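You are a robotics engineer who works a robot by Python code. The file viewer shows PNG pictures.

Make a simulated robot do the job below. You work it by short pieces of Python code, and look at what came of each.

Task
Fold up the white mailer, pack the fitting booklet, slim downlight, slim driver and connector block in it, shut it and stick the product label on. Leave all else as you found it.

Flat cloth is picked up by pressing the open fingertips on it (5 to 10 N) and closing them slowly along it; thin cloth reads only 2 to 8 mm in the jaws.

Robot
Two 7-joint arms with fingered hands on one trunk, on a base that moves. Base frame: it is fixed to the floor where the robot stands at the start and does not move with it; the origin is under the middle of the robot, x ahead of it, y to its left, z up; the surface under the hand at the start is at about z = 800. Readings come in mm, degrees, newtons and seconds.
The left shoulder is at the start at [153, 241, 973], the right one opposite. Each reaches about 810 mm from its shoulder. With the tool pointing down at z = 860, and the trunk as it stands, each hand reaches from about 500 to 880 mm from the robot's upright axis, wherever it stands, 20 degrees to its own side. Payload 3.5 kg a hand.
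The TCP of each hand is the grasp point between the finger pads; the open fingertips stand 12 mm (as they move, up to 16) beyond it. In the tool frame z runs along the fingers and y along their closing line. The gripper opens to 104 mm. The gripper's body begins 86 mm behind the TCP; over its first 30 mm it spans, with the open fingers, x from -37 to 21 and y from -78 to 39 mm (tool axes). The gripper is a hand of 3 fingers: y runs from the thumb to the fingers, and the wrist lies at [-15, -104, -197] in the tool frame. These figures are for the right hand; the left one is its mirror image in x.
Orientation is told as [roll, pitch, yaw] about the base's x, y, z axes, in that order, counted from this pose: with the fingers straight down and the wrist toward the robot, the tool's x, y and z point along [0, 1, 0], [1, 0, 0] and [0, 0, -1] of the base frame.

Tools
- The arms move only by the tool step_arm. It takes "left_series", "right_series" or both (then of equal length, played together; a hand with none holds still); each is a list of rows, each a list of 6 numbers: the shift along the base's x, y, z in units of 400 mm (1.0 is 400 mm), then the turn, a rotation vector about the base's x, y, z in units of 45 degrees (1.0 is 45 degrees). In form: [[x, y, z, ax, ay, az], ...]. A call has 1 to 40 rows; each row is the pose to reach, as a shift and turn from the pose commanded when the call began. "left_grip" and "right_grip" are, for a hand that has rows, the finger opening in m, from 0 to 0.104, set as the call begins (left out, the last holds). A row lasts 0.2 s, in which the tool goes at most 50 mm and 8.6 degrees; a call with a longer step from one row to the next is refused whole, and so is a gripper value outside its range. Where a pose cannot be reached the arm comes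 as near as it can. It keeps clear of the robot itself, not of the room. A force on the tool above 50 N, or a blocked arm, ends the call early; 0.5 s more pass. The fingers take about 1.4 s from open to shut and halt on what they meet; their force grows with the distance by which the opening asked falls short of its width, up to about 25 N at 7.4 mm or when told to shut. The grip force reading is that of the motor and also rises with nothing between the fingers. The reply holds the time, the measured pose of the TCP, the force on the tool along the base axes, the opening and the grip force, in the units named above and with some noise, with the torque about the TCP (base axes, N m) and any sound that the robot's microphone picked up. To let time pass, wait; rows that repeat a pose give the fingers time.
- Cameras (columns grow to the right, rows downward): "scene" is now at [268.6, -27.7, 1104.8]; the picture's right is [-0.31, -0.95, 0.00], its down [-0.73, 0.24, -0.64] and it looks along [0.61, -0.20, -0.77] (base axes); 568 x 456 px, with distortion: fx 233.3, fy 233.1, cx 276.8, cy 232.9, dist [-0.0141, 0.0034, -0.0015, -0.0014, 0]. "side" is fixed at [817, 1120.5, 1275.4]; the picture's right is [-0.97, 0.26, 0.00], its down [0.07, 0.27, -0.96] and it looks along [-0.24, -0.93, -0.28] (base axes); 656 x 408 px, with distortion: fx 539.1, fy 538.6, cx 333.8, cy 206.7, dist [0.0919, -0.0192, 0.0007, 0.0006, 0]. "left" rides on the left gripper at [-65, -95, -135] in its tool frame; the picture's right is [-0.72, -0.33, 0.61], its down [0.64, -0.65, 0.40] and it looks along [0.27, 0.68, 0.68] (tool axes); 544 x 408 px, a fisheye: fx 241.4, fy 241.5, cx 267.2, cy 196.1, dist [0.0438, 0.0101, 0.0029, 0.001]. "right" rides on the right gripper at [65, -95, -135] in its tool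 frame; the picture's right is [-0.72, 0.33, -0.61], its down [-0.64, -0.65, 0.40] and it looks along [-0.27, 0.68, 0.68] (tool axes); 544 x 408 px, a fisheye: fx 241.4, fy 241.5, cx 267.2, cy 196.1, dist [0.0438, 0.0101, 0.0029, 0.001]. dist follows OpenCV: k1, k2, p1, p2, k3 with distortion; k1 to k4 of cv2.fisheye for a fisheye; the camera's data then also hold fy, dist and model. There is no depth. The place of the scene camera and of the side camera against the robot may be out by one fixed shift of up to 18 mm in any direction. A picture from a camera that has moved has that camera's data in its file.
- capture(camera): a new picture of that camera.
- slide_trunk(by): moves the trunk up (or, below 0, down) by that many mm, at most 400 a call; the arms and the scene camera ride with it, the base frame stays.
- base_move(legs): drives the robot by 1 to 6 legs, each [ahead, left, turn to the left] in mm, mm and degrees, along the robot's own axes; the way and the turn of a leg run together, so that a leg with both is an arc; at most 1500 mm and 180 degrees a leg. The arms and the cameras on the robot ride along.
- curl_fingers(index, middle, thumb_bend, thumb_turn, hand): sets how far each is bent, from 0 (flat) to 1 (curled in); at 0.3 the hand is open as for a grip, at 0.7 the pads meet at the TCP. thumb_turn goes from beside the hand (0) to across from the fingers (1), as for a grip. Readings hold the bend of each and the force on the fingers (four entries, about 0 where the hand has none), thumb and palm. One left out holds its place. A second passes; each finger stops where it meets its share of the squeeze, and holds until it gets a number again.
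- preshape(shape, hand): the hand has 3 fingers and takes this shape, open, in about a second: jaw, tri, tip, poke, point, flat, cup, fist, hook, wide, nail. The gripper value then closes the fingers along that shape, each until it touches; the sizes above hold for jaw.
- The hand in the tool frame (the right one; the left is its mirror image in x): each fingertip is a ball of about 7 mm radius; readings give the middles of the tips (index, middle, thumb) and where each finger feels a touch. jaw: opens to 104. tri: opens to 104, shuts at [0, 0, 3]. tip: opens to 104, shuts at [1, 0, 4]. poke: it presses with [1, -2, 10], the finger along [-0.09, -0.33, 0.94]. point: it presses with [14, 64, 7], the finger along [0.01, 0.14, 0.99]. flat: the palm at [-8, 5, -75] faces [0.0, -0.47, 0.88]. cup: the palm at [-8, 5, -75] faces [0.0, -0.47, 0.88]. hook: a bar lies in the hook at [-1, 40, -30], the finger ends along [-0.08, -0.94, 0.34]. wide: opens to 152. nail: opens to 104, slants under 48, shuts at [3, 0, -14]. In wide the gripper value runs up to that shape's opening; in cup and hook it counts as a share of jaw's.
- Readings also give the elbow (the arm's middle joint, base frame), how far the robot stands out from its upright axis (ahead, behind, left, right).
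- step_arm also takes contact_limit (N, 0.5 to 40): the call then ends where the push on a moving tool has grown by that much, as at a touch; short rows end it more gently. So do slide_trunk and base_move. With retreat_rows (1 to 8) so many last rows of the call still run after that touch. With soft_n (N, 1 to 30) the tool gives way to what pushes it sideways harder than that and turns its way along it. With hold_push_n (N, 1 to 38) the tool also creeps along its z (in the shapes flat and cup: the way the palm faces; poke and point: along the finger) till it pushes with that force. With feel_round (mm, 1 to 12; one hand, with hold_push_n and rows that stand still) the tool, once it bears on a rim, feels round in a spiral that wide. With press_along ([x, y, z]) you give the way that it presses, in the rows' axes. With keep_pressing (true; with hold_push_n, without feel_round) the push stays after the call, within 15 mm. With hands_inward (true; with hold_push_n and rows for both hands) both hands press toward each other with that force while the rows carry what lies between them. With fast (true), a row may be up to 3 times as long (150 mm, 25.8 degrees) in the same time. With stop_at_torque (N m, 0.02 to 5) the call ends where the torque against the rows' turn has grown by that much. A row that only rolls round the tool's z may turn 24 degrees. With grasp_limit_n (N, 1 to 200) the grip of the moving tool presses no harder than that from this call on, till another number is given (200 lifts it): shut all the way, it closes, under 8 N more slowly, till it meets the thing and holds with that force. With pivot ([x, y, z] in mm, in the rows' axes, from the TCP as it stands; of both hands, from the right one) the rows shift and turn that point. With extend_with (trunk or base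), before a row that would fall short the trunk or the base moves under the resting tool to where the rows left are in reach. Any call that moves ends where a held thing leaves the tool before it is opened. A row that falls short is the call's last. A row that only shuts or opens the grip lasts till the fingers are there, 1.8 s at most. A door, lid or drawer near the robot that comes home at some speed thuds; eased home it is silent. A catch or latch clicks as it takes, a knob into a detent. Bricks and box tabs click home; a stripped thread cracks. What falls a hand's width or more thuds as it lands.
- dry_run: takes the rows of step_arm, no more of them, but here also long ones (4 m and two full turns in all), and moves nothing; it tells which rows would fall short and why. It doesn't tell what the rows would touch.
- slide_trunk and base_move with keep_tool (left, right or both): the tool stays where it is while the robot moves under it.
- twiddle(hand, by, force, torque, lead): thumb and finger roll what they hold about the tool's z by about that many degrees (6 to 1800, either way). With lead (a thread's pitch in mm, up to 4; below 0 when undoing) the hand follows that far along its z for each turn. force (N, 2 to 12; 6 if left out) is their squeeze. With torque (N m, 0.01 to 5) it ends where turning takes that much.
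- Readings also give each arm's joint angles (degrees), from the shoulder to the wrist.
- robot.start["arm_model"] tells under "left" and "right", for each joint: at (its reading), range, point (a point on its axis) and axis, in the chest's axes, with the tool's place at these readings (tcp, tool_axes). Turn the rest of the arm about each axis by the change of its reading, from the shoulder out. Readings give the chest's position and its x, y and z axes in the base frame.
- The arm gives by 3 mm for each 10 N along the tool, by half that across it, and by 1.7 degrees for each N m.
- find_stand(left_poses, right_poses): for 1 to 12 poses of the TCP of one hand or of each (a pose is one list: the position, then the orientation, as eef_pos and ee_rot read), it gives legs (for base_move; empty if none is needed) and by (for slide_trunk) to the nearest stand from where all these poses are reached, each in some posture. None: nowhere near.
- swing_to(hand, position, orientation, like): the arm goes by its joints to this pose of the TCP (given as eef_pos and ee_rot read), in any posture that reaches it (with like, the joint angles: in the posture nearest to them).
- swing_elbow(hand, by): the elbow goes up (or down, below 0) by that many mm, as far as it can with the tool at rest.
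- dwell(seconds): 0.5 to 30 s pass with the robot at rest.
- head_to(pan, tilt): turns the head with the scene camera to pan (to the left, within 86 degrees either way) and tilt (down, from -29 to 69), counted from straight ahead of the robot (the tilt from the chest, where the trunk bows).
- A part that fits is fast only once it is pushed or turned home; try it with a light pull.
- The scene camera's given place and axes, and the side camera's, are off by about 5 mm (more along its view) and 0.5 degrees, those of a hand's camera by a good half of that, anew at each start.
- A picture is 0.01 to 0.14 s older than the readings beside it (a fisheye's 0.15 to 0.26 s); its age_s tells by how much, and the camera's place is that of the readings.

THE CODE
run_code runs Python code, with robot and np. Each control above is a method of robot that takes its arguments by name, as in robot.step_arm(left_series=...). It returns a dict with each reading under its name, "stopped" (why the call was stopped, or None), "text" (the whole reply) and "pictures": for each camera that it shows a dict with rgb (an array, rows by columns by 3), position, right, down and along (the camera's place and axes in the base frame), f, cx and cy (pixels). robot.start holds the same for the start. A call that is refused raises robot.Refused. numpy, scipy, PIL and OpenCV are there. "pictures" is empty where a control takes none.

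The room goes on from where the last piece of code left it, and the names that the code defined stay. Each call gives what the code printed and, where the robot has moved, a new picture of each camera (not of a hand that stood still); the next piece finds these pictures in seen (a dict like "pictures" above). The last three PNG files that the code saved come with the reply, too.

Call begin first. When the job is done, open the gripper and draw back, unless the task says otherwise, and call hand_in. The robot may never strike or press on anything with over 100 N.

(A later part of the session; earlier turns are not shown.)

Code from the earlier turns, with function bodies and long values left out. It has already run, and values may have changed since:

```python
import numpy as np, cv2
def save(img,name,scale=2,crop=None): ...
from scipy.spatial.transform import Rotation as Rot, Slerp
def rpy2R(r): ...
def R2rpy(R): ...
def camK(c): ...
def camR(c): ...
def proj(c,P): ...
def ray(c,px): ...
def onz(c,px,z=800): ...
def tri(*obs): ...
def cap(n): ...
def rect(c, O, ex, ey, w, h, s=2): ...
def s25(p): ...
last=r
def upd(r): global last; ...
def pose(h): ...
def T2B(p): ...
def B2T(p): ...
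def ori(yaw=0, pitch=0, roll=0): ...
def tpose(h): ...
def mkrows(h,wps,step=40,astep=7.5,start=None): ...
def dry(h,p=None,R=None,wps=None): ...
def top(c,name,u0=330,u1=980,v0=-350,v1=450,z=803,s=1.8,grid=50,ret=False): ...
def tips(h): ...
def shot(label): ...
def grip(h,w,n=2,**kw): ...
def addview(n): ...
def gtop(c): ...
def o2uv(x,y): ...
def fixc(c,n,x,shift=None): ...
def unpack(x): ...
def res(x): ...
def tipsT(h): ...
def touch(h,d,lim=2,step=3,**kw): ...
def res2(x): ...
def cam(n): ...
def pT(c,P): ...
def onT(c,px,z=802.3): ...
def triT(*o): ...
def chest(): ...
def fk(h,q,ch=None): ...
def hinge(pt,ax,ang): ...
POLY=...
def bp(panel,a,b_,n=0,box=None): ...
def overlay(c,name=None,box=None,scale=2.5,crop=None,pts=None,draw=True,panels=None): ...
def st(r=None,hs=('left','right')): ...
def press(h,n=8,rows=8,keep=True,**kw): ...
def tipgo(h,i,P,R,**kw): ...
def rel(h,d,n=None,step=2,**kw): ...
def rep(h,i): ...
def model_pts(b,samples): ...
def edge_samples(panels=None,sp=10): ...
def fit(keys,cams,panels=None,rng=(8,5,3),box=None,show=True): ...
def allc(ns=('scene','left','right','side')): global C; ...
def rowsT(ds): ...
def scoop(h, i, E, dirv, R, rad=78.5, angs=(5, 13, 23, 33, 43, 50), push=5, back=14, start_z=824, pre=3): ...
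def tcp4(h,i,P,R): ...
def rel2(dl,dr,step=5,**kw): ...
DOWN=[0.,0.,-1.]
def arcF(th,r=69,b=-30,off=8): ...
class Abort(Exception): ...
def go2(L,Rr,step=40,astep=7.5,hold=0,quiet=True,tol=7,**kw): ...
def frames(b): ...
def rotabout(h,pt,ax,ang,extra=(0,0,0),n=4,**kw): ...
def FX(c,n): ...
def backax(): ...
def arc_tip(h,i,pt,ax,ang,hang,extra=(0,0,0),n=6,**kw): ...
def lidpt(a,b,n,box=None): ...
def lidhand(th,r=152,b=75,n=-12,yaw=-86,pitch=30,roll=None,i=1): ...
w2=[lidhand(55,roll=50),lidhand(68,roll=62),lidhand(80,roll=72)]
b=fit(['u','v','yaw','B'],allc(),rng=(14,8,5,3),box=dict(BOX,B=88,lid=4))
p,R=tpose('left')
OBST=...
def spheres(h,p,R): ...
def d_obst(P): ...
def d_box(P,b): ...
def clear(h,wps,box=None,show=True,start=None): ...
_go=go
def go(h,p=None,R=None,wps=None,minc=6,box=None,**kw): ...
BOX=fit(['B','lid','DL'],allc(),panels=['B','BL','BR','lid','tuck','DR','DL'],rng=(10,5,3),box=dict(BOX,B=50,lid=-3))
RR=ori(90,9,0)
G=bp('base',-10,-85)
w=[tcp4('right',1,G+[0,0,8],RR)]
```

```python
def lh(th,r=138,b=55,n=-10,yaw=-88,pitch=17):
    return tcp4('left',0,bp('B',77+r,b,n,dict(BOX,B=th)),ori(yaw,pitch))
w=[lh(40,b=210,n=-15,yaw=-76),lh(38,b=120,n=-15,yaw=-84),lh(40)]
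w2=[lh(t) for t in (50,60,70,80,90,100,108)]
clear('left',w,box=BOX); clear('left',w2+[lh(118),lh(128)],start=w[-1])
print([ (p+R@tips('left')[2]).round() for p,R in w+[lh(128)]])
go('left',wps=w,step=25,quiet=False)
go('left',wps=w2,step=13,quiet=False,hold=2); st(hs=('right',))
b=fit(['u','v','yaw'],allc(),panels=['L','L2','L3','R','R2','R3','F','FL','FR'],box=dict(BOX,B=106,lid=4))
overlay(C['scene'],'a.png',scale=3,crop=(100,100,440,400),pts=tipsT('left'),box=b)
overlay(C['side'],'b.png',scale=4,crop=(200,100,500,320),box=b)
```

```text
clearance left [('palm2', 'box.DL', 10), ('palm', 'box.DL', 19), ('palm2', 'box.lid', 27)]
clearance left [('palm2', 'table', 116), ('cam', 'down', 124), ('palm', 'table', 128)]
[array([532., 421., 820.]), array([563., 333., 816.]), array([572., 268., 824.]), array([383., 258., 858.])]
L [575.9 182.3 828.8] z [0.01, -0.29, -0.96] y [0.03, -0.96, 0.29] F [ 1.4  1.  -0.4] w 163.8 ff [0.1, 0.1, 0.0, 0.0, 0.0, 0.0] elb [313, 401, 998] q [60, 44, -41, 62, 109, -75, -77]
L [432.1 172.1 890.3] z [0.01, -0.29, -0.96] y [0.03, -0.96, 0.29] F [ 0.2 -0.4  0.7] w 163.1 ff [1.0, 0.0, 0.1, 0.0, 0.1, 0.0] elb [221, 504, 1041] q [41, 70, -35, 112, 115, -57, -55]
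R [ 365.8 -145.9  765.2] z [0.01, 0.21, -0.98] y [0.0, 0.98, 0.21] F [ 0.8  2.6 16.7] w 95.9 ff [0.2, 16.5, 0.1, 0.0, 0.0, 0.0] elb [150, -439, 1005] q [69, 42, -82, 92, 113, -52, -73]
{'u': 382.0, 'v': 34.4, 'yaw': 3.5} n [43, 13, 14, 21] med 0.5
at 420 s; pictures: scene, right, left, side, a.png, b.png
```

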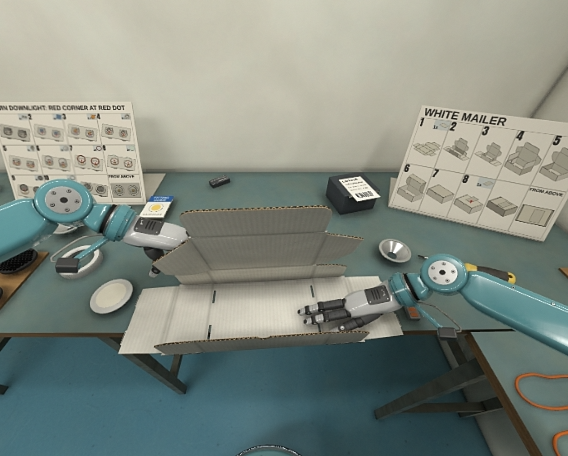

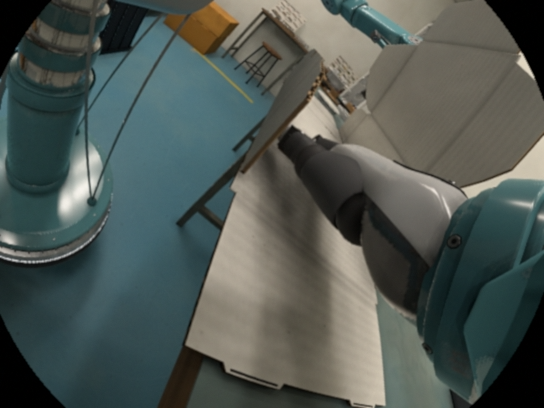

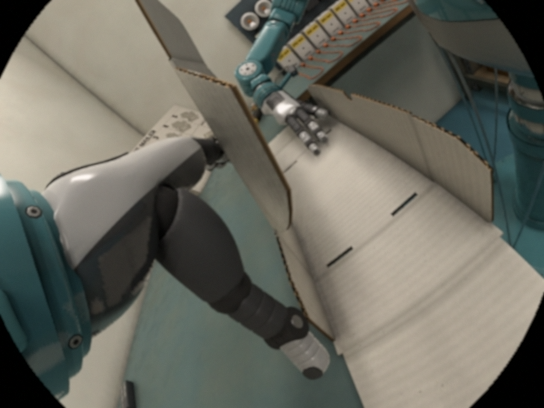

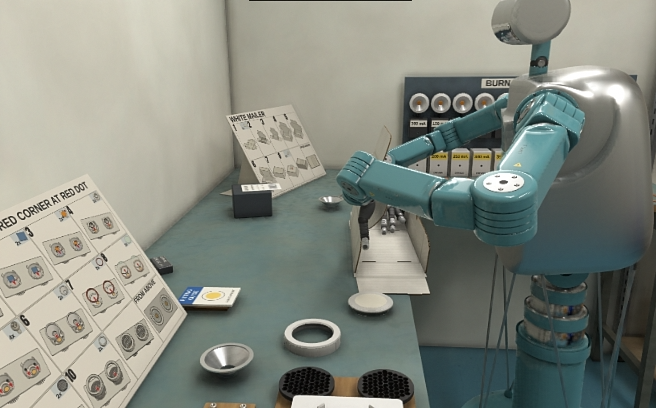

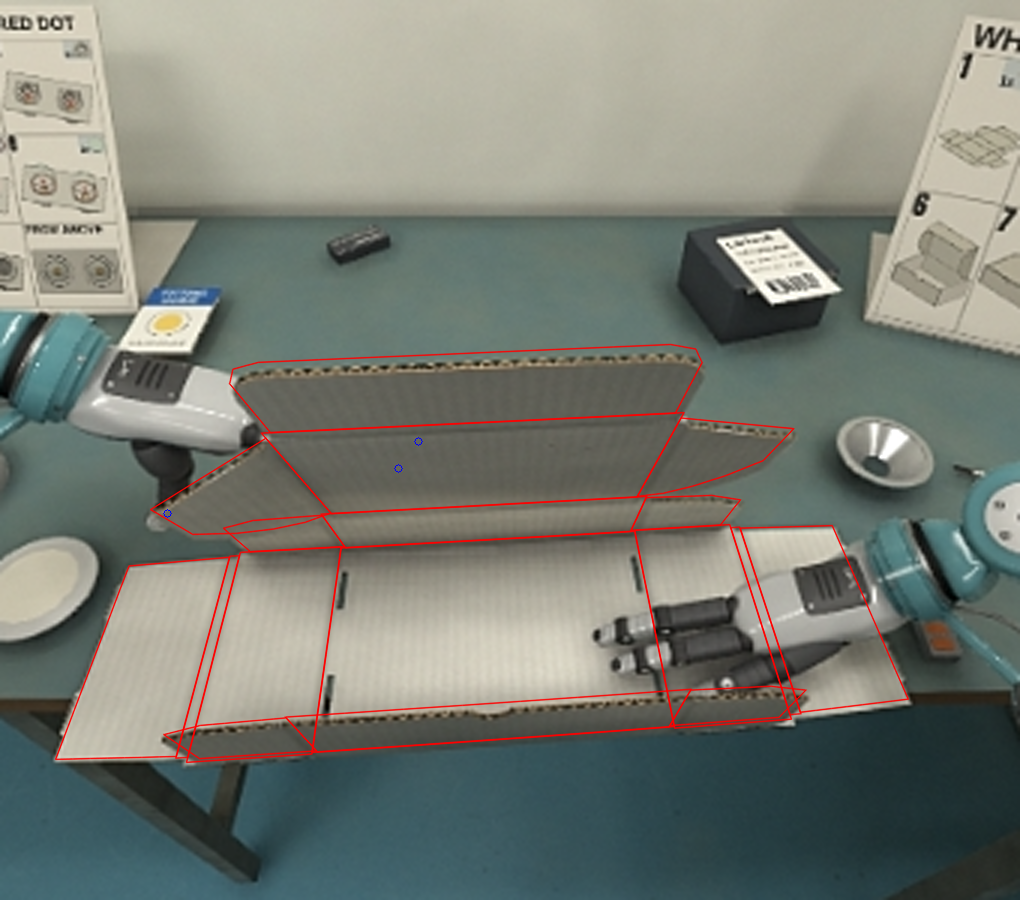

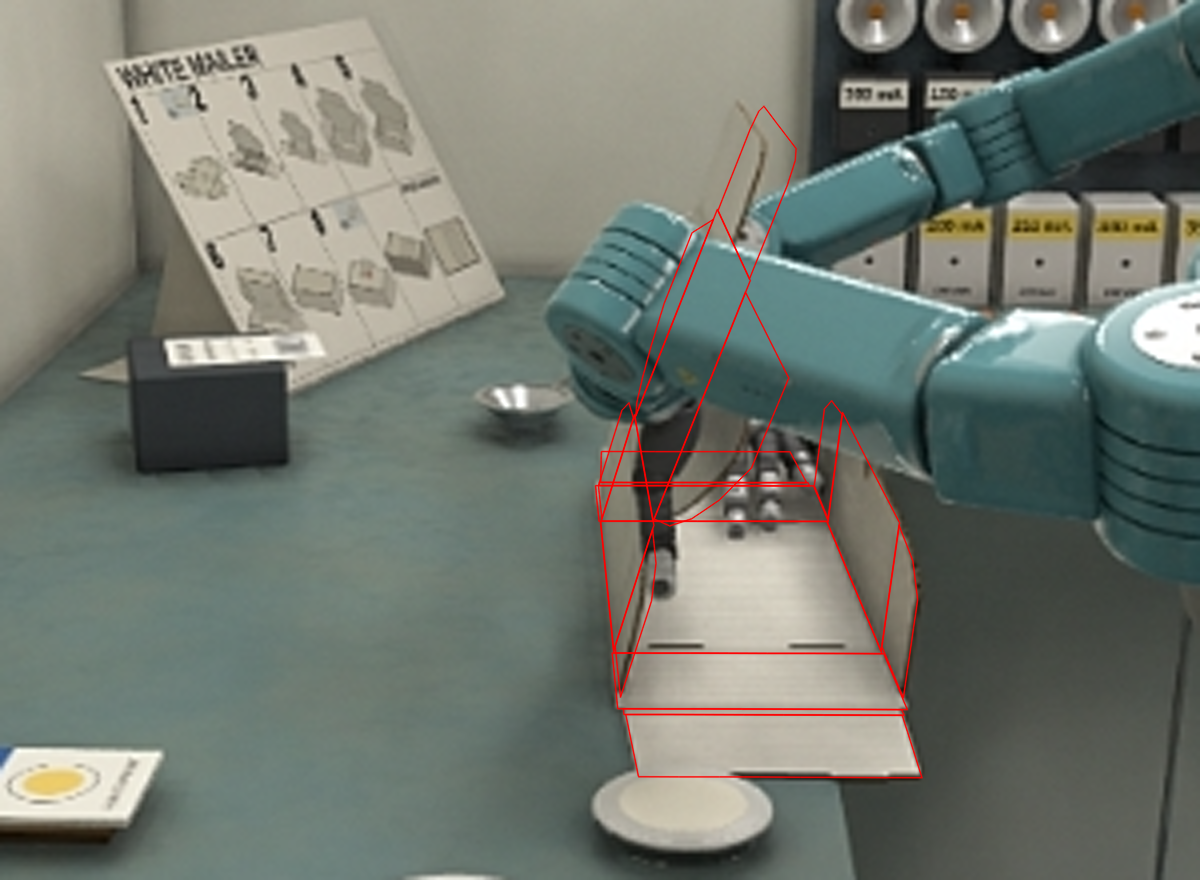

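```python
go('left',wps=[lh(t) for t in (116,124,130)],step=10,quiet=False,hold=3); st(hs=('right',))
allc()
overlay(C['side'],'a.png',scale=4,crop=(200,100,500,320),box=dict(b,B=126,lid=4))
go('left',wps=[lh(t) for t in (120,110,100,90,80,70)],step=13,quiet=False,hold=2)
allc()
overlay(C['side'],'b.png',scale=4,crop=(200,100,500,320),box=dict(b,B=86,lid=0))
overlay(C['left'],'c.png',scale=2,box=dict(b,B=86,lid=0))
```

```text
L [386.2 175.  864. ] z [0.01, -0.3, -0.95] y [0.04, -0.95, 0.3] F [1.  0.2 1.8] w 158.6 ff [1.2, 0.0, 0.0, 0.0, 0.1, 0.0] elb [198, 526, 1058] q [30, 77, -34, 120, 117, -46, -60]
R [ 365.  -147.4  765.3] z [0.01, 0.21, -0.98] y [-0.0, 0.98, 0.21] F [-1.   1.4 16.6] w 95.9 ff [0.2, 16.5, 0.1, 0.0, 0.1, 0.0] elb [153, -439, 1006] q [69, 42, -82, 92, 113, -52, -73]
L [511.2 173.9 884.4] z [0.01, -0.28, -0.96] y [0.03, -0.96, 0.28] F [ 0.8 -0.1 -0.7] w 162.6 ff [0.1, 0.1, 0.0, 0.0, 0.0, 0.1] elb [277, 457, 1012] q [53, 56, -38, 90, 110, -69, -61]
at 425 s; pictures: scene, left, side, a.png, b.png, c.png
```

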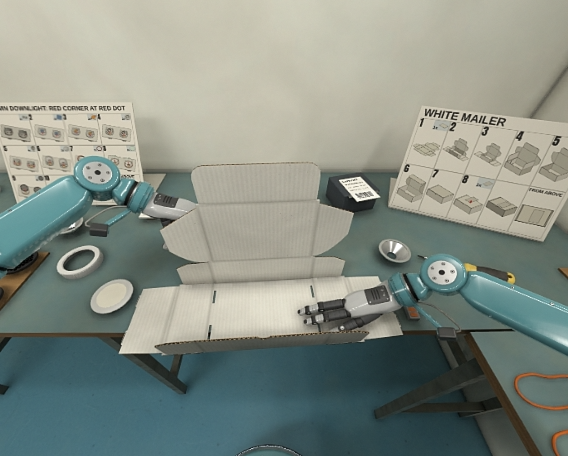

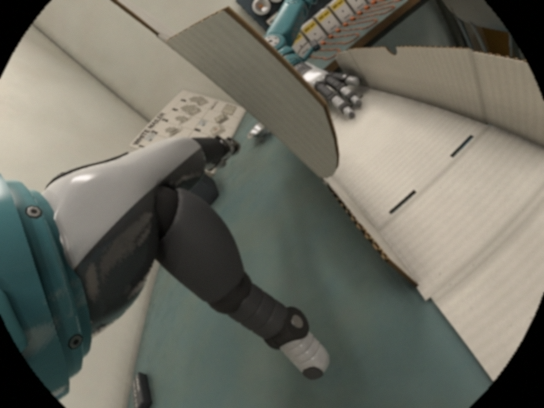

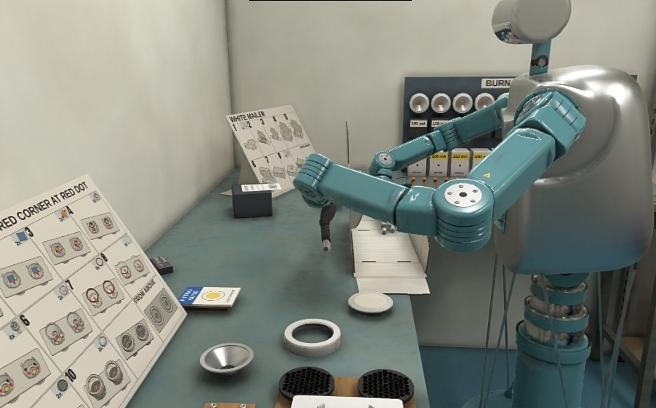

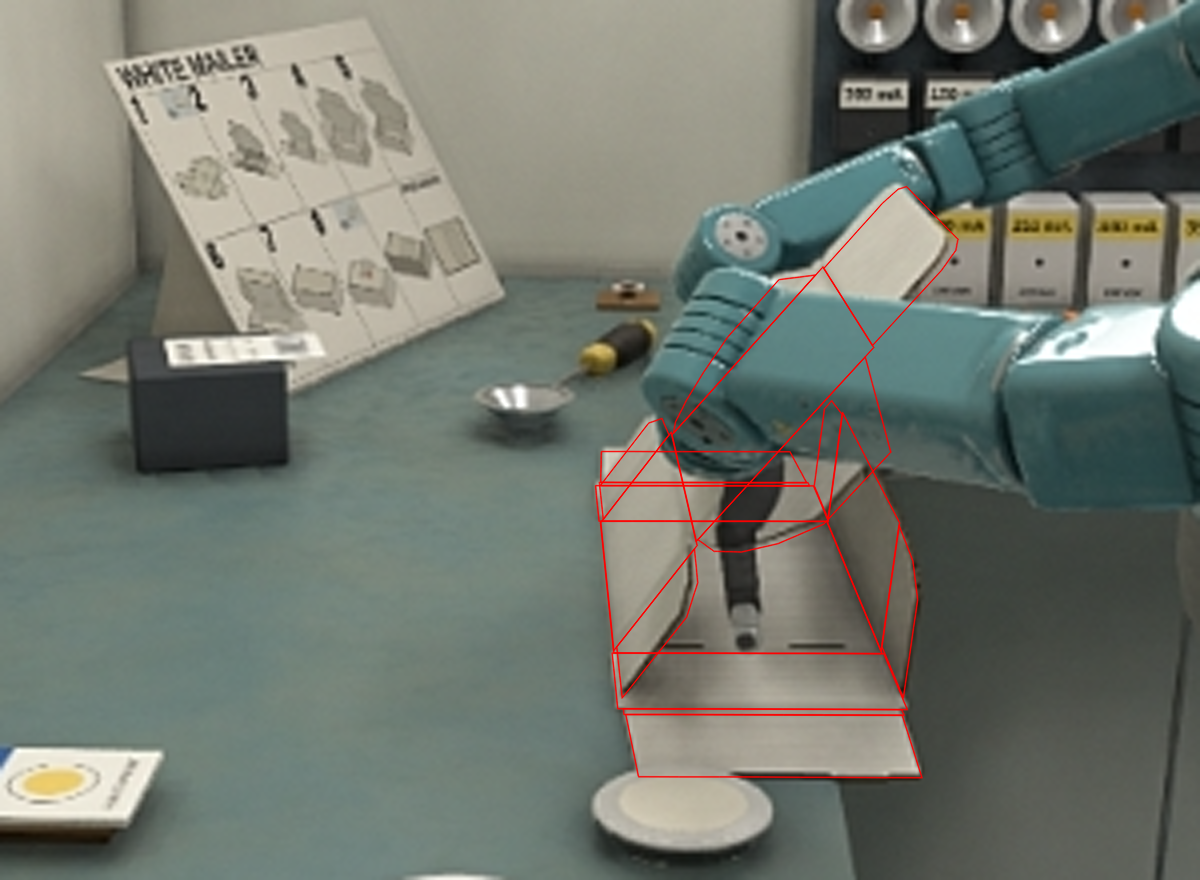

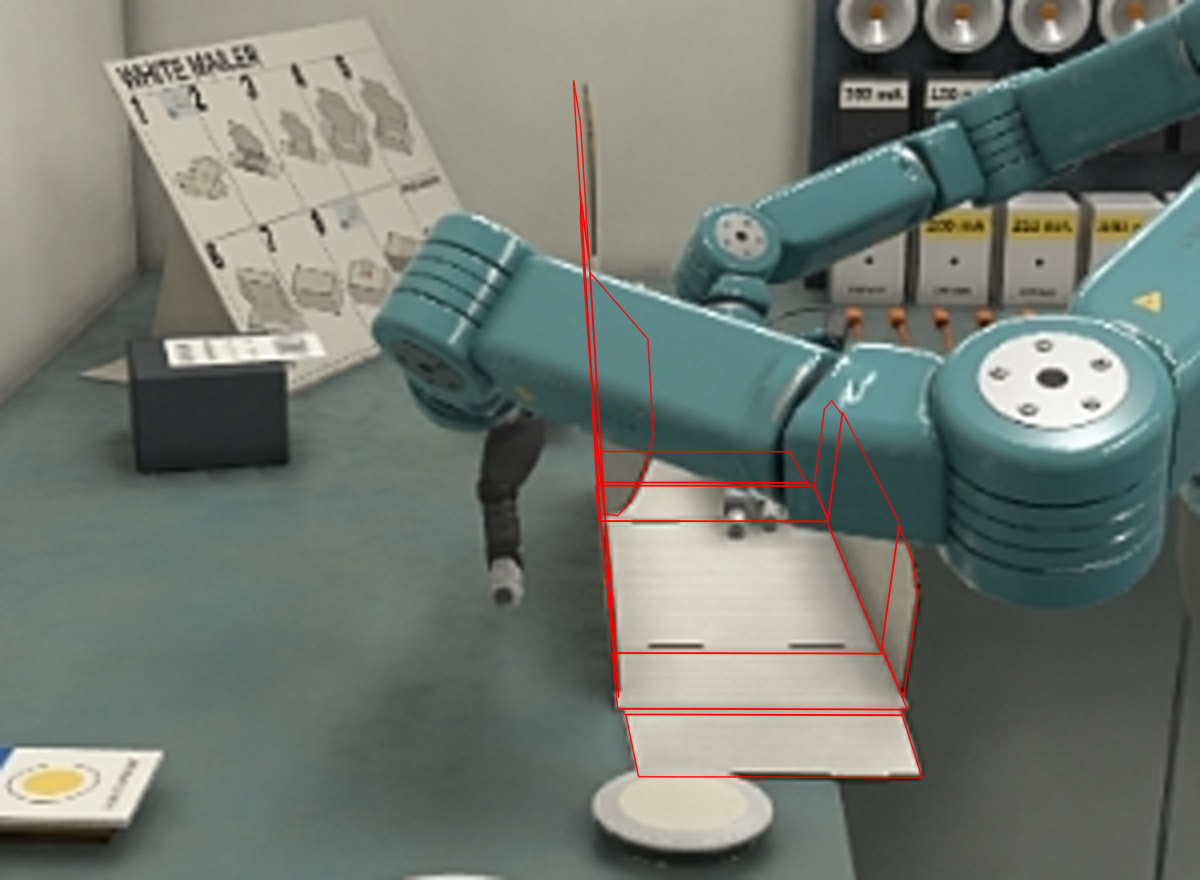

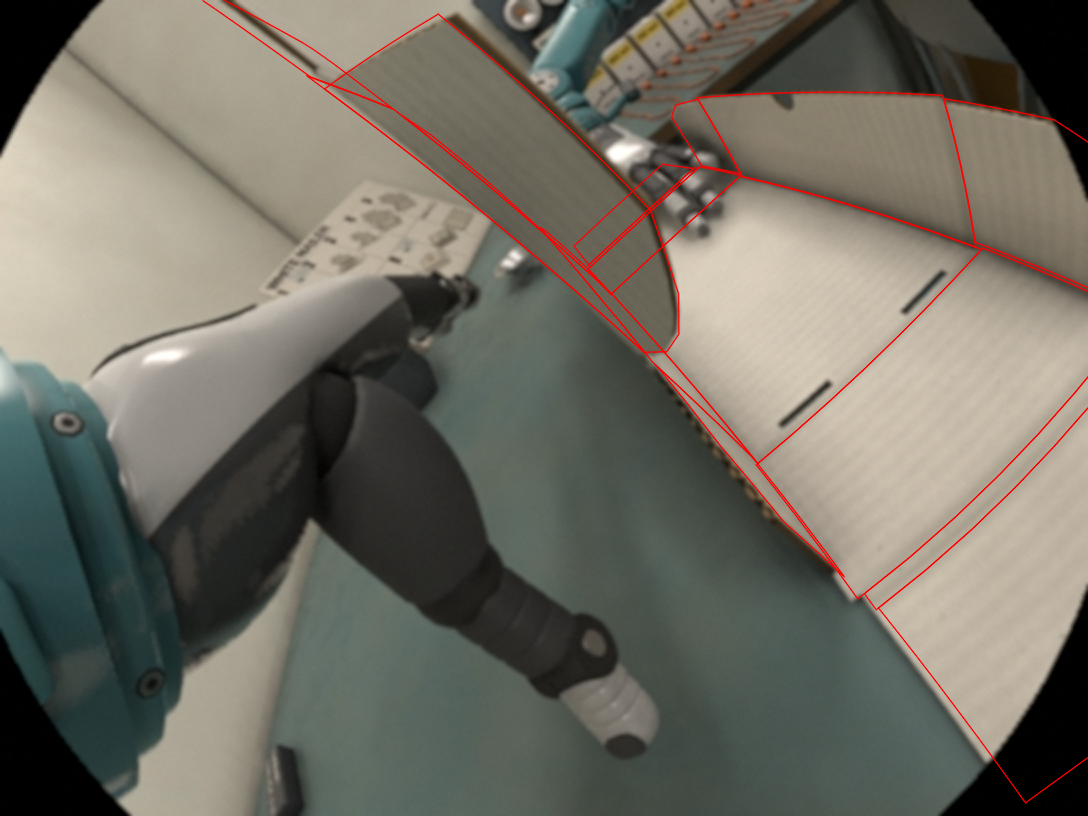

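```python
BOX=dict(b,B=87,lid=0,DL=25)
p,R=tpose('left'); go('left',wps=[(p+[5,130,0],R),([480,330,900],ori(-85,17))],box=BOX)
upd(robot.preshape(shape='point',hand='left'))
rel('right',[0,0,40],step=15)
go('right',[380,-110,880],ori(85,5),box=BOX)
upd(robot.preshape(shape='jaw',hand='right'))
G=bp('base',0,-10)
go('right',[G[0],G[1],880],ori(82,-1),grip=50,box=BOX); go('right',[G[0],G[1],822],ori(82,-1),step=20,box=BOX)
press('right',18)
print(tips('left'))
BOX=fit(['u','v','yaw'],allc(),panels=['L','L2','L3','R','R2','R3'])
overlay(C['scene'],'a.png',scale=3,crop=(100,100,440,400)); overlay(C['right'],'b.png',scale=2)
```

```text
R [380.4  26.8 813.9] z [0.0, 0.0, -1.0] y [0.14, 0.99, 0.0] F [-2.8 -3.5 18.6] w 49.7 ff [7.0, 7.9, 0.1, 0.0, 3.6, 0.0] elb [256, -325, 1051] q [85, 14, -94, 94, 85, -48, -17]
[[-12.6  59.    4.1]
 [  9.   -6.9 -56.6]
 [-17.1  30.8 -26.6]]
{'u': 380.1, 'v': 27.9, 'yaw': 3.1} n [54, 25, 27, 26] med 0.49
at 436 s; pictures: scene, right, left, side, a.png, b.png
```

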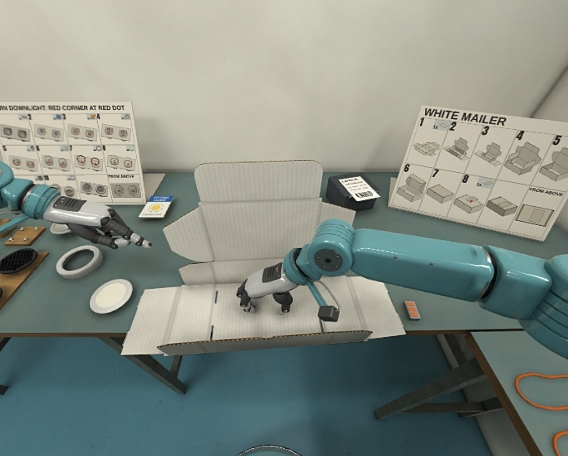

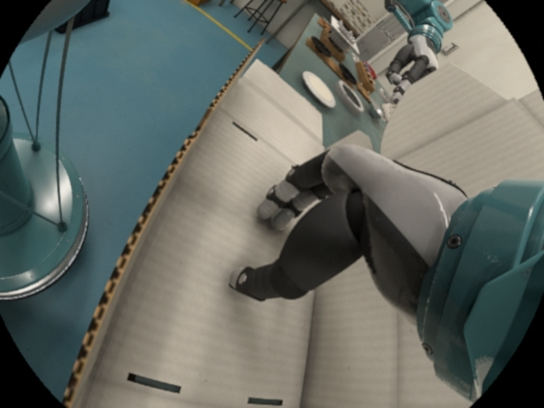

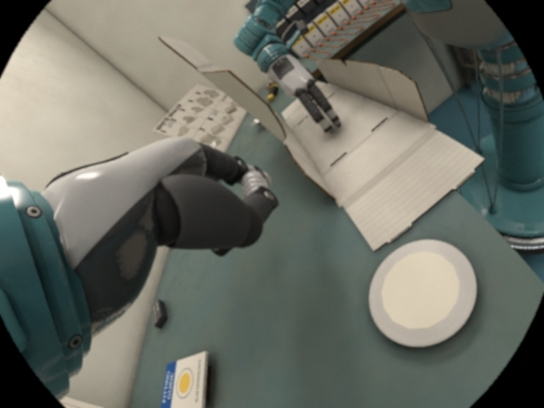

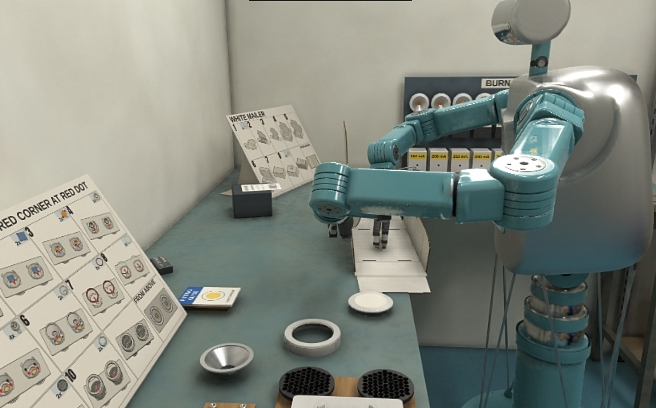

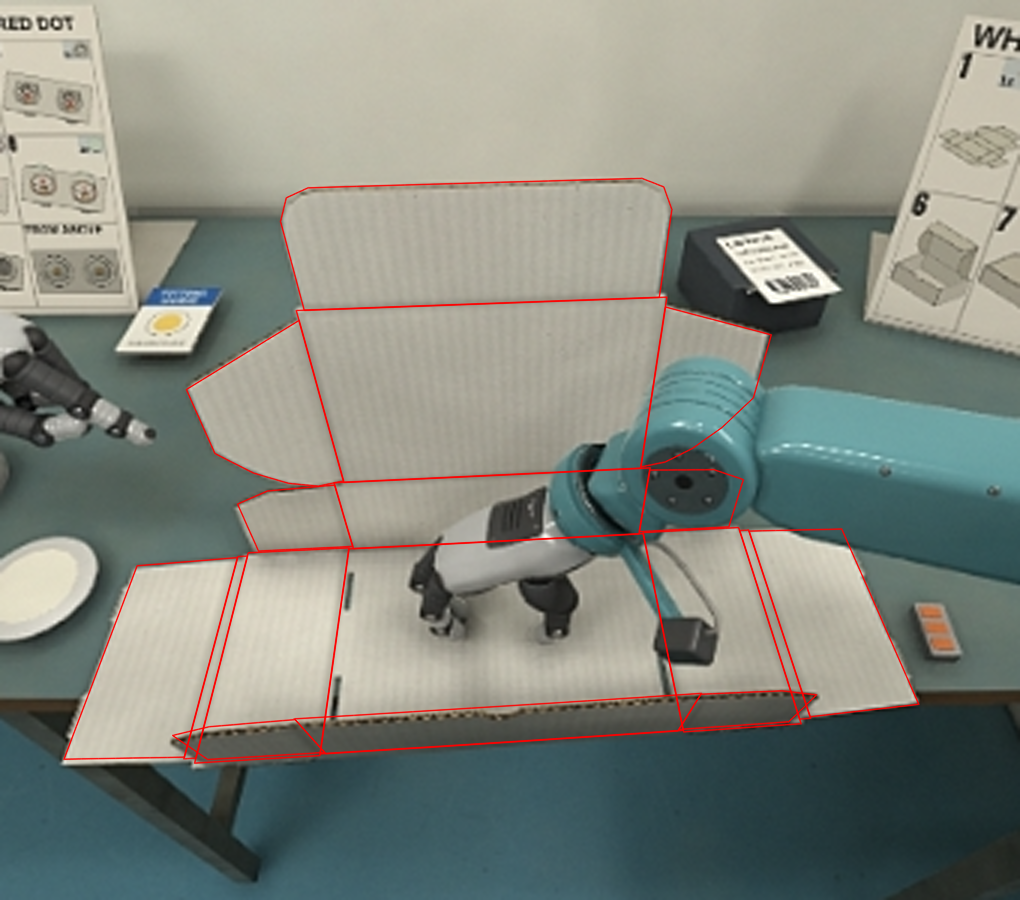

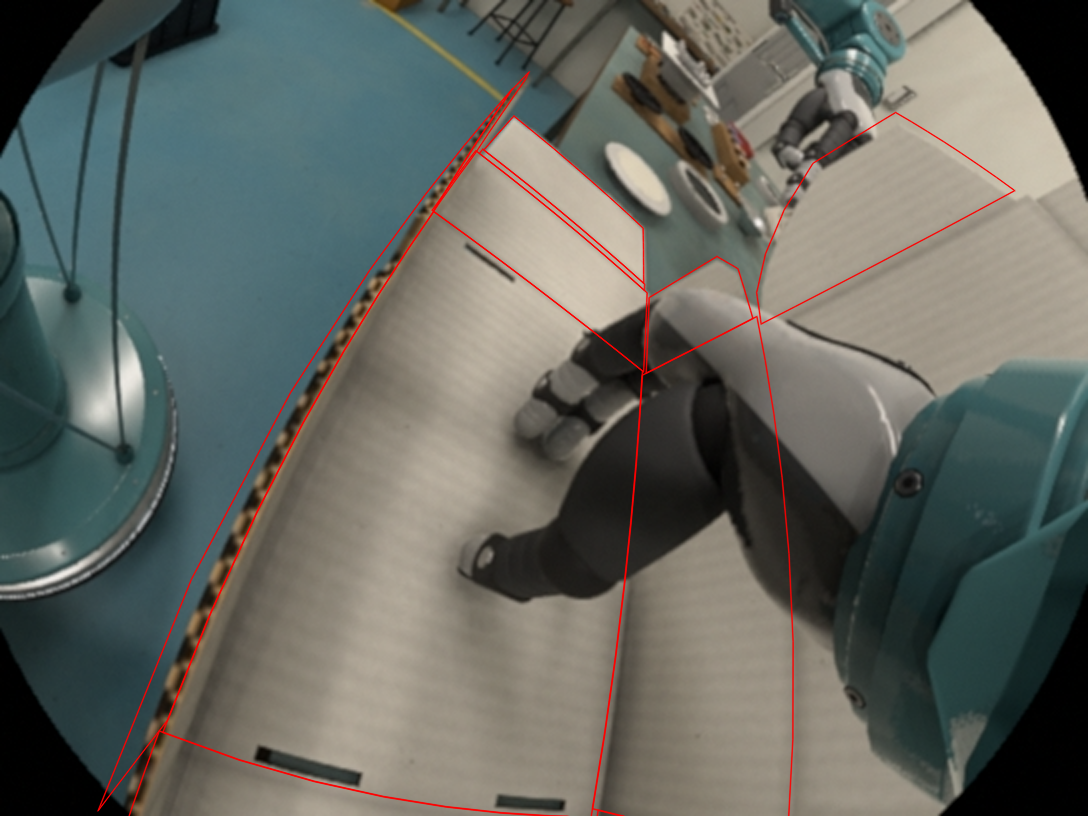

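```python
def earwp(h,ear,ang,yaw,r=58,hgt=34,n=-9,pitch=20):
    s=1 if ear[1]=='L' else -1; a=(77+hgt)*(1 if ear[0]=='B' else -1)
    return tcp4(h,0,bp(ear,a,s*(114.5+r),n,dict(BOX,**{ear:ang})),ori(yaw,pitch))
w=[earwp('left','BL',-12,-90,r=100,hgt=60),earwp('left','BL',-12,-90)]
w2=[earwp('left','BL',a,y) for a,y in zip(np.linspace(0,130,14),np.linspace(-90,-62,14))]
clear('left',w,box=BOX); clear('left',w2,box=dict(BOX,BL=90),start=w[-1]); print(dry('left',wps=w+w2)['text'])
go('left',wps=w,step=25,quiet=False)
go('left',wps=w2[:7],step=12,quiet=False,hold=1)
go('left',wps=w2[7:],step=12,quiet=False,hold=2)
allc(('scene','left','right')); overlay(C['left'],'a.png',scale=2,box=dict(BOX,BL=128))
go('left',wps=[earwp('left','BL',a,y) for a,y in((115,-62),(100,-64),(85,-66),(70,-70),(55,-70))],step=15,quiet=False,hold=1)
allc(('scene','left','right')); overlay(C['scene'],'b.png',scale=5,crop=(130,200,330,370),box=dict(BOX,BL=90))
```

```text
clearance left [('palm2', 'box.BL', 58), ('cam', 'down', 76), ('palm2', 'table', 81)]
clearance left [('palm2', 'box.DL', 26), ('palm2', 'box.BL', 36), ('palm', 'box.DL', 44)]
every row is in reach
left fingertips at the last pose, as now bent (base frame): [[418.0, -15.0, 837.0], [425.0, 71.0, 871.0], [408.0, 21.0, 856.0]]
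L [481.8 258.1 818.4] z [0.0, -0.35, -0.94] y [-0.0, -0.94, 0.35] F [-0.2  0.  -0.6] w 0.0 ff [0.0, 0.0, 0.0, 0.0, 0.0, 0.0] elb [229, 494, 1010] q [38, 64, -34, 83, 125, -70, -85]
L [405.2 242.1 819.7] z [0.08, -0.33, -0.94] y [0.21, -0.92, 0.34] F [ 0.4  2.6 -0.7] w 0.0 ff [1.0, 0.0, 0.0, 0.1, 0.1, 0.0] elb [176, 539, 1101] q [8, 87, -27, 113, 144, -33, -89]
L [386.8 168.2 820.7] z [0.16, -0.3, -0.94] y [0.44, -0.83, 0.34] F [-0.2  0.3 -0.6] w 96.1 ff [0.8, 0.0, 0.1, 0.0, 0.0, 0.0] elb [176, 535, 1076] q [16, 82, -39, 131, 66, -13, -5]
L [402.2 241.4 818.1] z [0.12, -0.32, -0.94] y [0.32, -0.88, 0.34] F [-0.1  0.3  0.5] w 0.0 ff [0.1, 0.0, 0.0, 0.1, 0.0, 0.0] elb [172, 542, 1121] q [22, 92, -46, 118, 154, -22, -95]
at 448 s; pictures: scene, left, side, a.png, b.png
```

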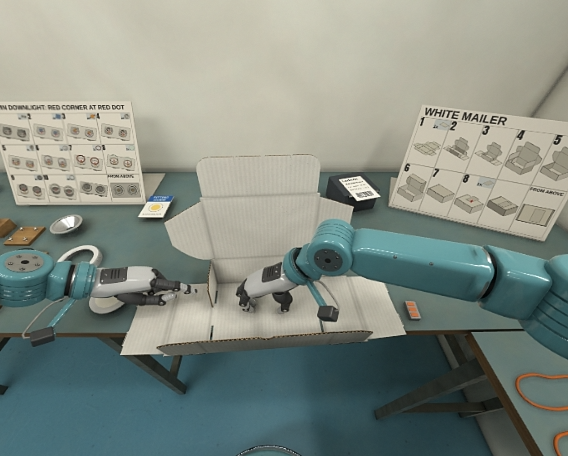

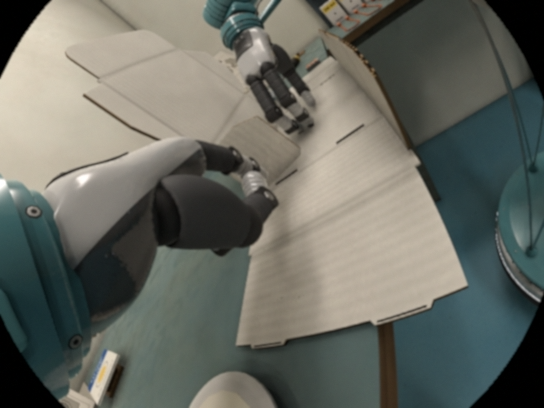

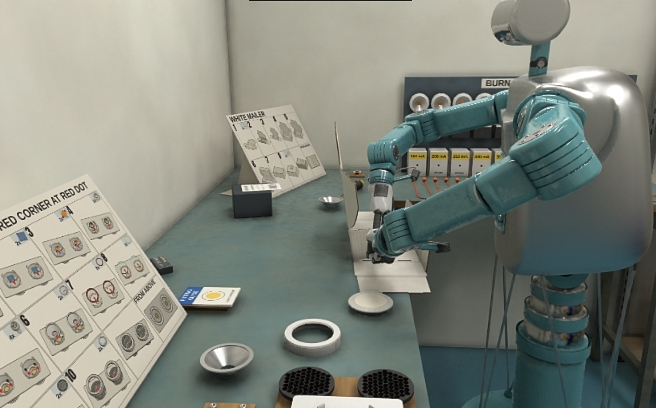

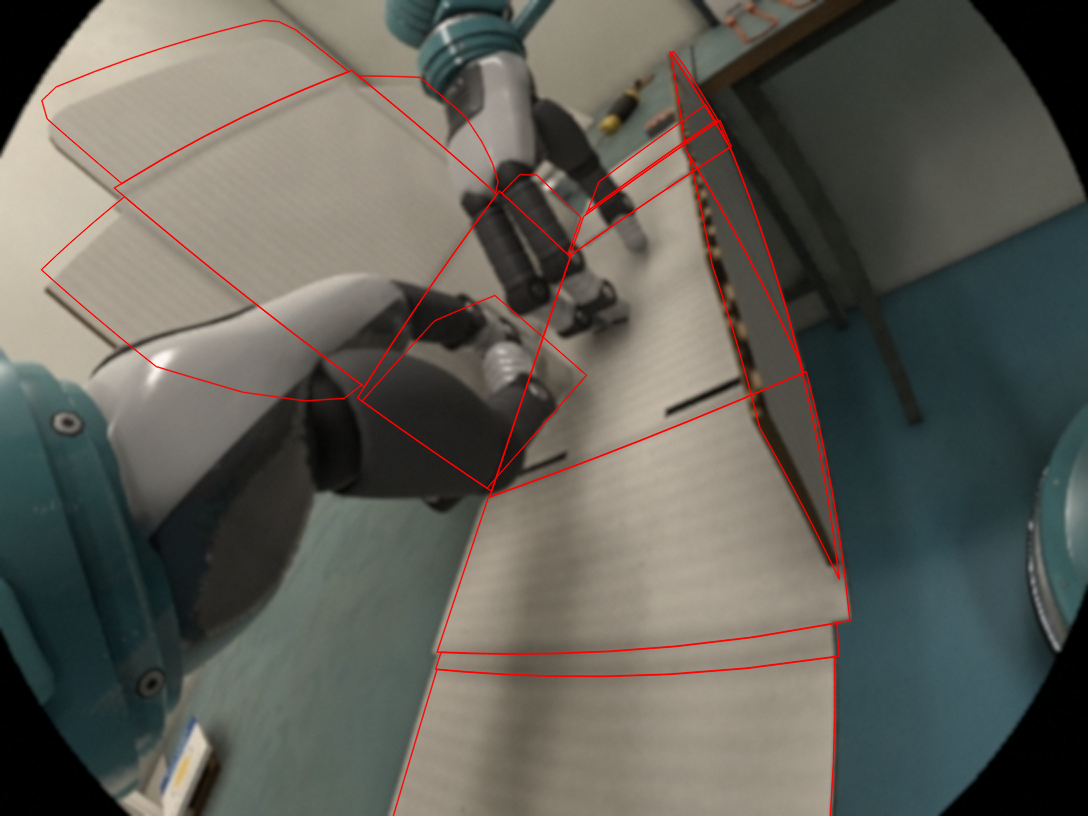

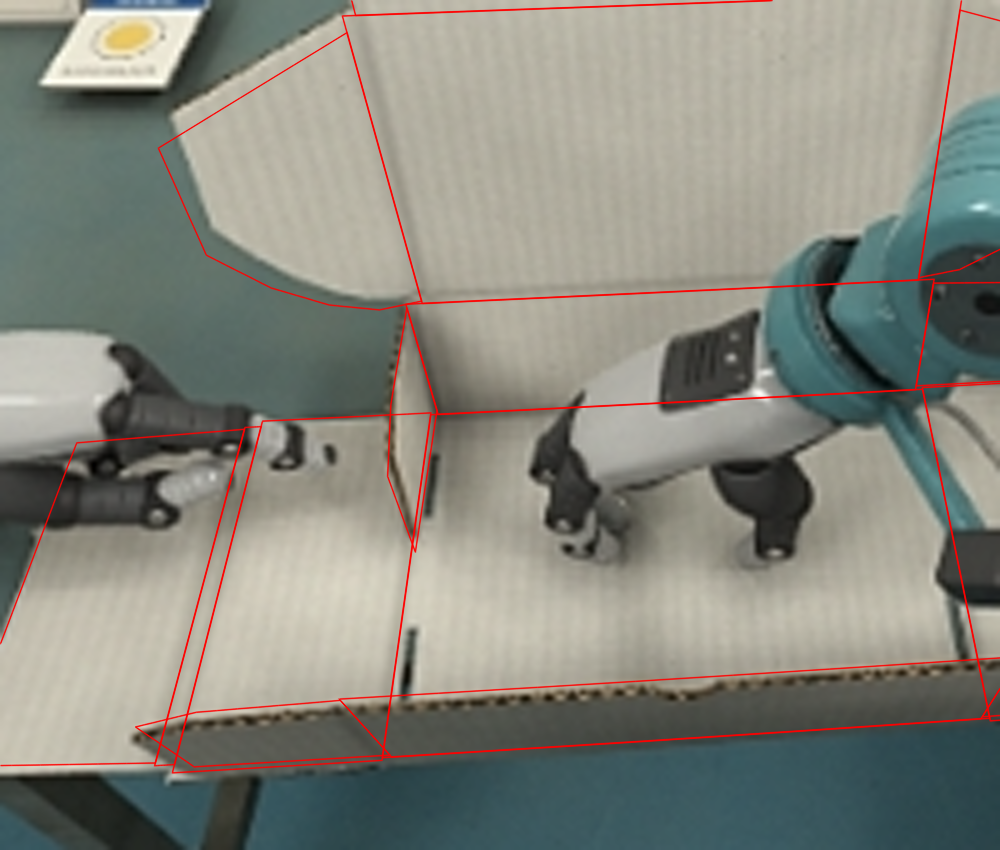

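```python
BOX.update(BL=90,B=84)
t=tipsT('left')[0]
w=[tcp4('left',0,t+[-10,45,25],ori(-75,18)),earwp('left','FL',-12,-75,r=100,hgt=55,pitch=15),earwp('left','FL',-12,-75,pitch=15)]
w2=[earwp('left','FL',a,y,pitch=15) for a,y in zip(np.linspace(0,130,14),np.linspace(-75,-98,14))]
clear('left',w,box=BOX); clear('left',w2,box=dict(BOX,FL=90),start=w[-1]); print(dry('left',wps=w+w2)['text'])
go('left',wps=w,step=25,quiet=False)
go('left',wps=w2[:7],step=12,quiet=False,hold=1)
go('left',wps=w2[7:],step=12,quiet=False,hold=2)
allc(('scene','left','right')); overlay(C['scene'],'a.png',scale=5,crop=(130,200,330,370),box=dict(BOX,FL=128))
go('left',wps=[earwp('left','FL',a,y,pitch=15) for a,y in((115,-96),(100,-93),(85,-90),(70,-87),(55,-85))],step=15,quiet=False,hold=1)
allc(('scene','left','right')); overlay(C['scene'],'b.png',scale=5,crop=(130,200,330,370),box=dict(BOX,FL=90))
```

```text
clearance left [('palm2', 'box.FL', 50), ('palm2', 'box.DL', 65), ('palm', 'down', 83)]
clearance left [('palm', 'box.DL', 29), ('palm2', 'box.BL', 33), ('palm2', 'box.FL', 35)]
every row is in reach
left fingertips at the last pose, as now bent (base frame): [[362.0, 0.0, 840.0], [419.0, 64.0, 876.0], [376.0, 35.0, 857.0]]
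L [267.9 253.7 816.1] z [0.06, -0.25, -0.97] y [0.25, -0.93, 0.26] F [ 0.   0.  -0.2] w 0.0 ff [0.0, 0.0, 0.1, 0.0, 0.0, 0.1] elb [102, 552, 1172] q [59, 107, -98, 137, 147, -18, -103]
L [346.4 237.9 822.5] z [0.02, -0.26, -0.96] y [0.07, -0.96, 0.27] F [-1.   0.9 -1.2] w 96.0 ff [1.1, 0.0, 0.1, 0.1, 0.1, 0.0] elb [163, 543, 1127] q [60, 93, -83, 122, 137, -34, -87]
L [367.3 171.6 826.2] z [-0.03, -0.26, -0.97] y [-0.13, -0.96, 0.26] F [ 0.2  0.7 -0.4] w 96.0 ff [1.1, 0.1, 0.1, 0.0, 0.0, 0.0] elb [229, 515, 1084] q [65, 77, -79, 117, 124, -43, -74]
L [343.7 239.5 820.5] z [0.02, -0.26, -0.97] y [0.08, -0.96, 0.26] F [-0.5  0.9  0.4] w 96.0 ff [0.0, 0.0, 0.0, 0.0, 0.0, 0.1] elb [162, 545, 1127] q [57, 93, -80, 122, 137, -34, -87]
at 458 s; pictures: scene, left, side, a.png, b.png
```

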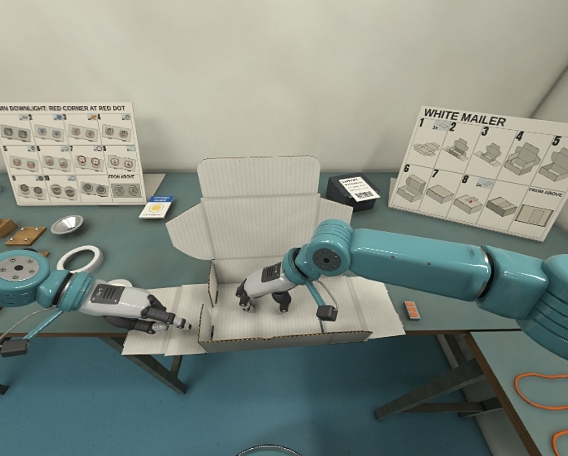

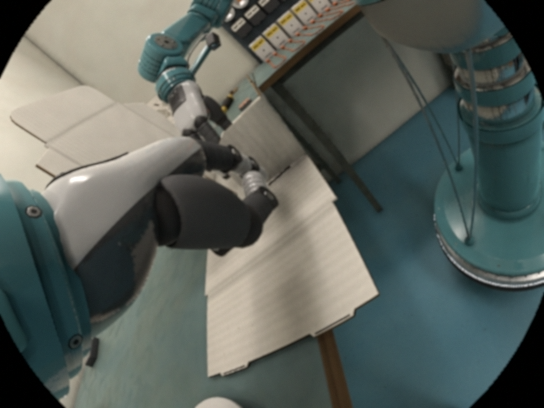

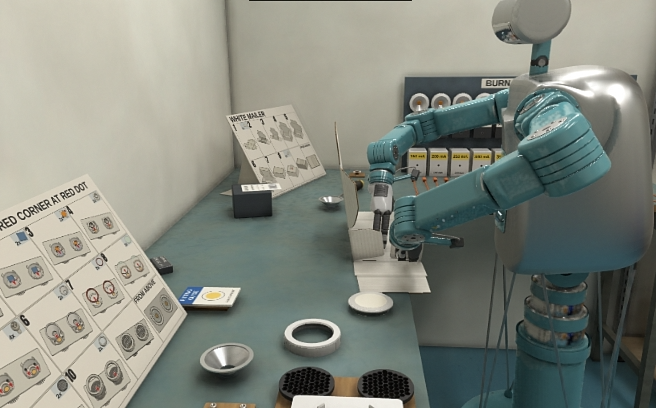

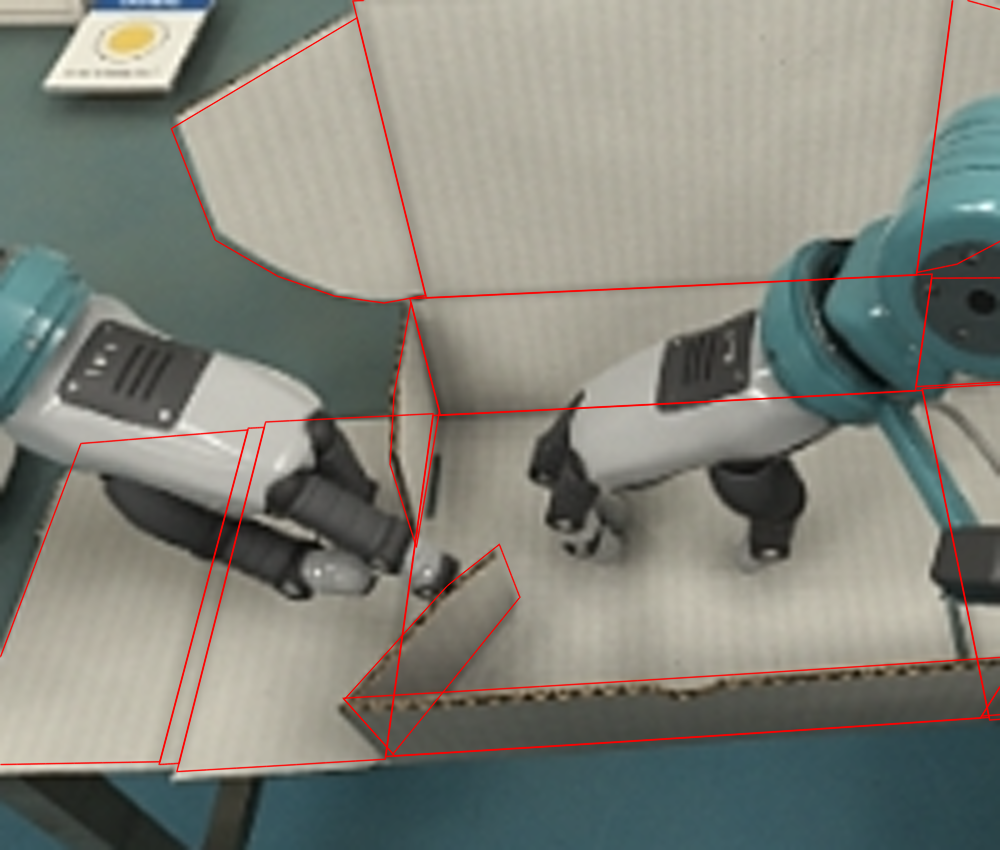

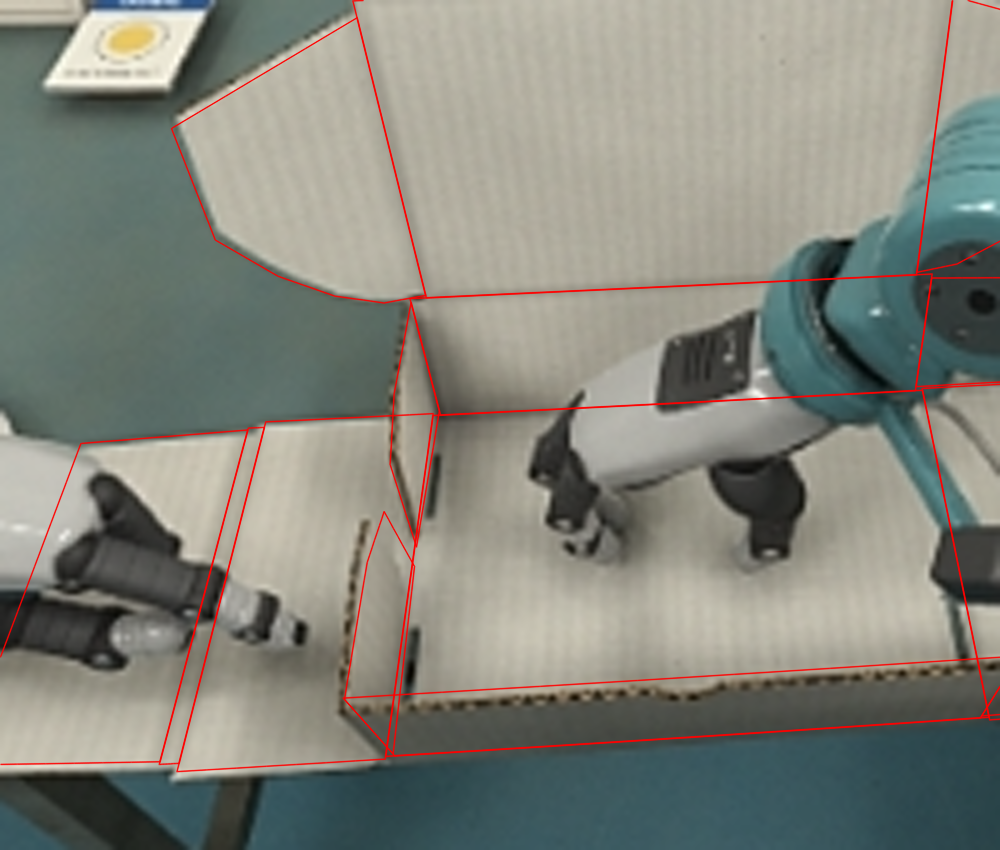

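```python
BOX.update(F=82.5)
go('left',wps=[earwp('left','FL',a,y,pitch=15) for a,y in((70,-87),(85,-90),(100,-93),(115,-96),(127,-98),(137,-100))],step=12,hold=3)
go('left',wps=[earwp('left','FL',a,y,pitch=15) for a,y in((120,-96),(100,-93),(85,-90),(70,-87),(55,-85))],step=15,hold=1)
BOX['FL']=90
p,R=tpose('left'); go('left',wps=[(p+[0,40,60],R),([380,260,950],ori(-80,5))],box=BOX)
allc(('scene',)); overlay(C['scene'],'b.png',scale=5,crop=(130,200,330,370))
upd(robot.preshape(shape='jaw',hand='left')); grip('left',50,n=4)
rel('right',[0,0,30],step=10)
go('right',wps=[([380,-10,930],ori(82,0)),([370,-270,930],ori(80,15))],box=BOX)
upd(robot.preshape(shape='point',hand='right'))
G=bp('base',0,10)
go('left',[G[0],G[1],930],ori(-78,-1),box=BOX); go('left',[G[0],G[1],822],ori(-78,-1),step=20,box=BOX)
press('left',18)
BOX=fit(['u','v','yaw'],allc(),panels=['L','L2','L3','R','R2','R3'])
overlay(C['scene'],'a.png',scale=3,crop=(100,100,440,400))
```

```text
L [376.5  35.2 815.6] z [-0.0, 0.0, -1.0] y [0.2, -0.98, -0.0] F [-1.2  3.2 16.6] w 48.2 ff [12.8, 2.6, 0.0, 0.0, 1.8, 0.1] elb [301, 408, 992] q [60, 47, -68, 123, 61, -60, 3]
{'u': 381.1, 'v': 27.5, 'yaw': 3.9} n [60, 12, 26, 31] med 0.52
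at 479 s; pictures: scene, right, left, side, b.png, a.png
```

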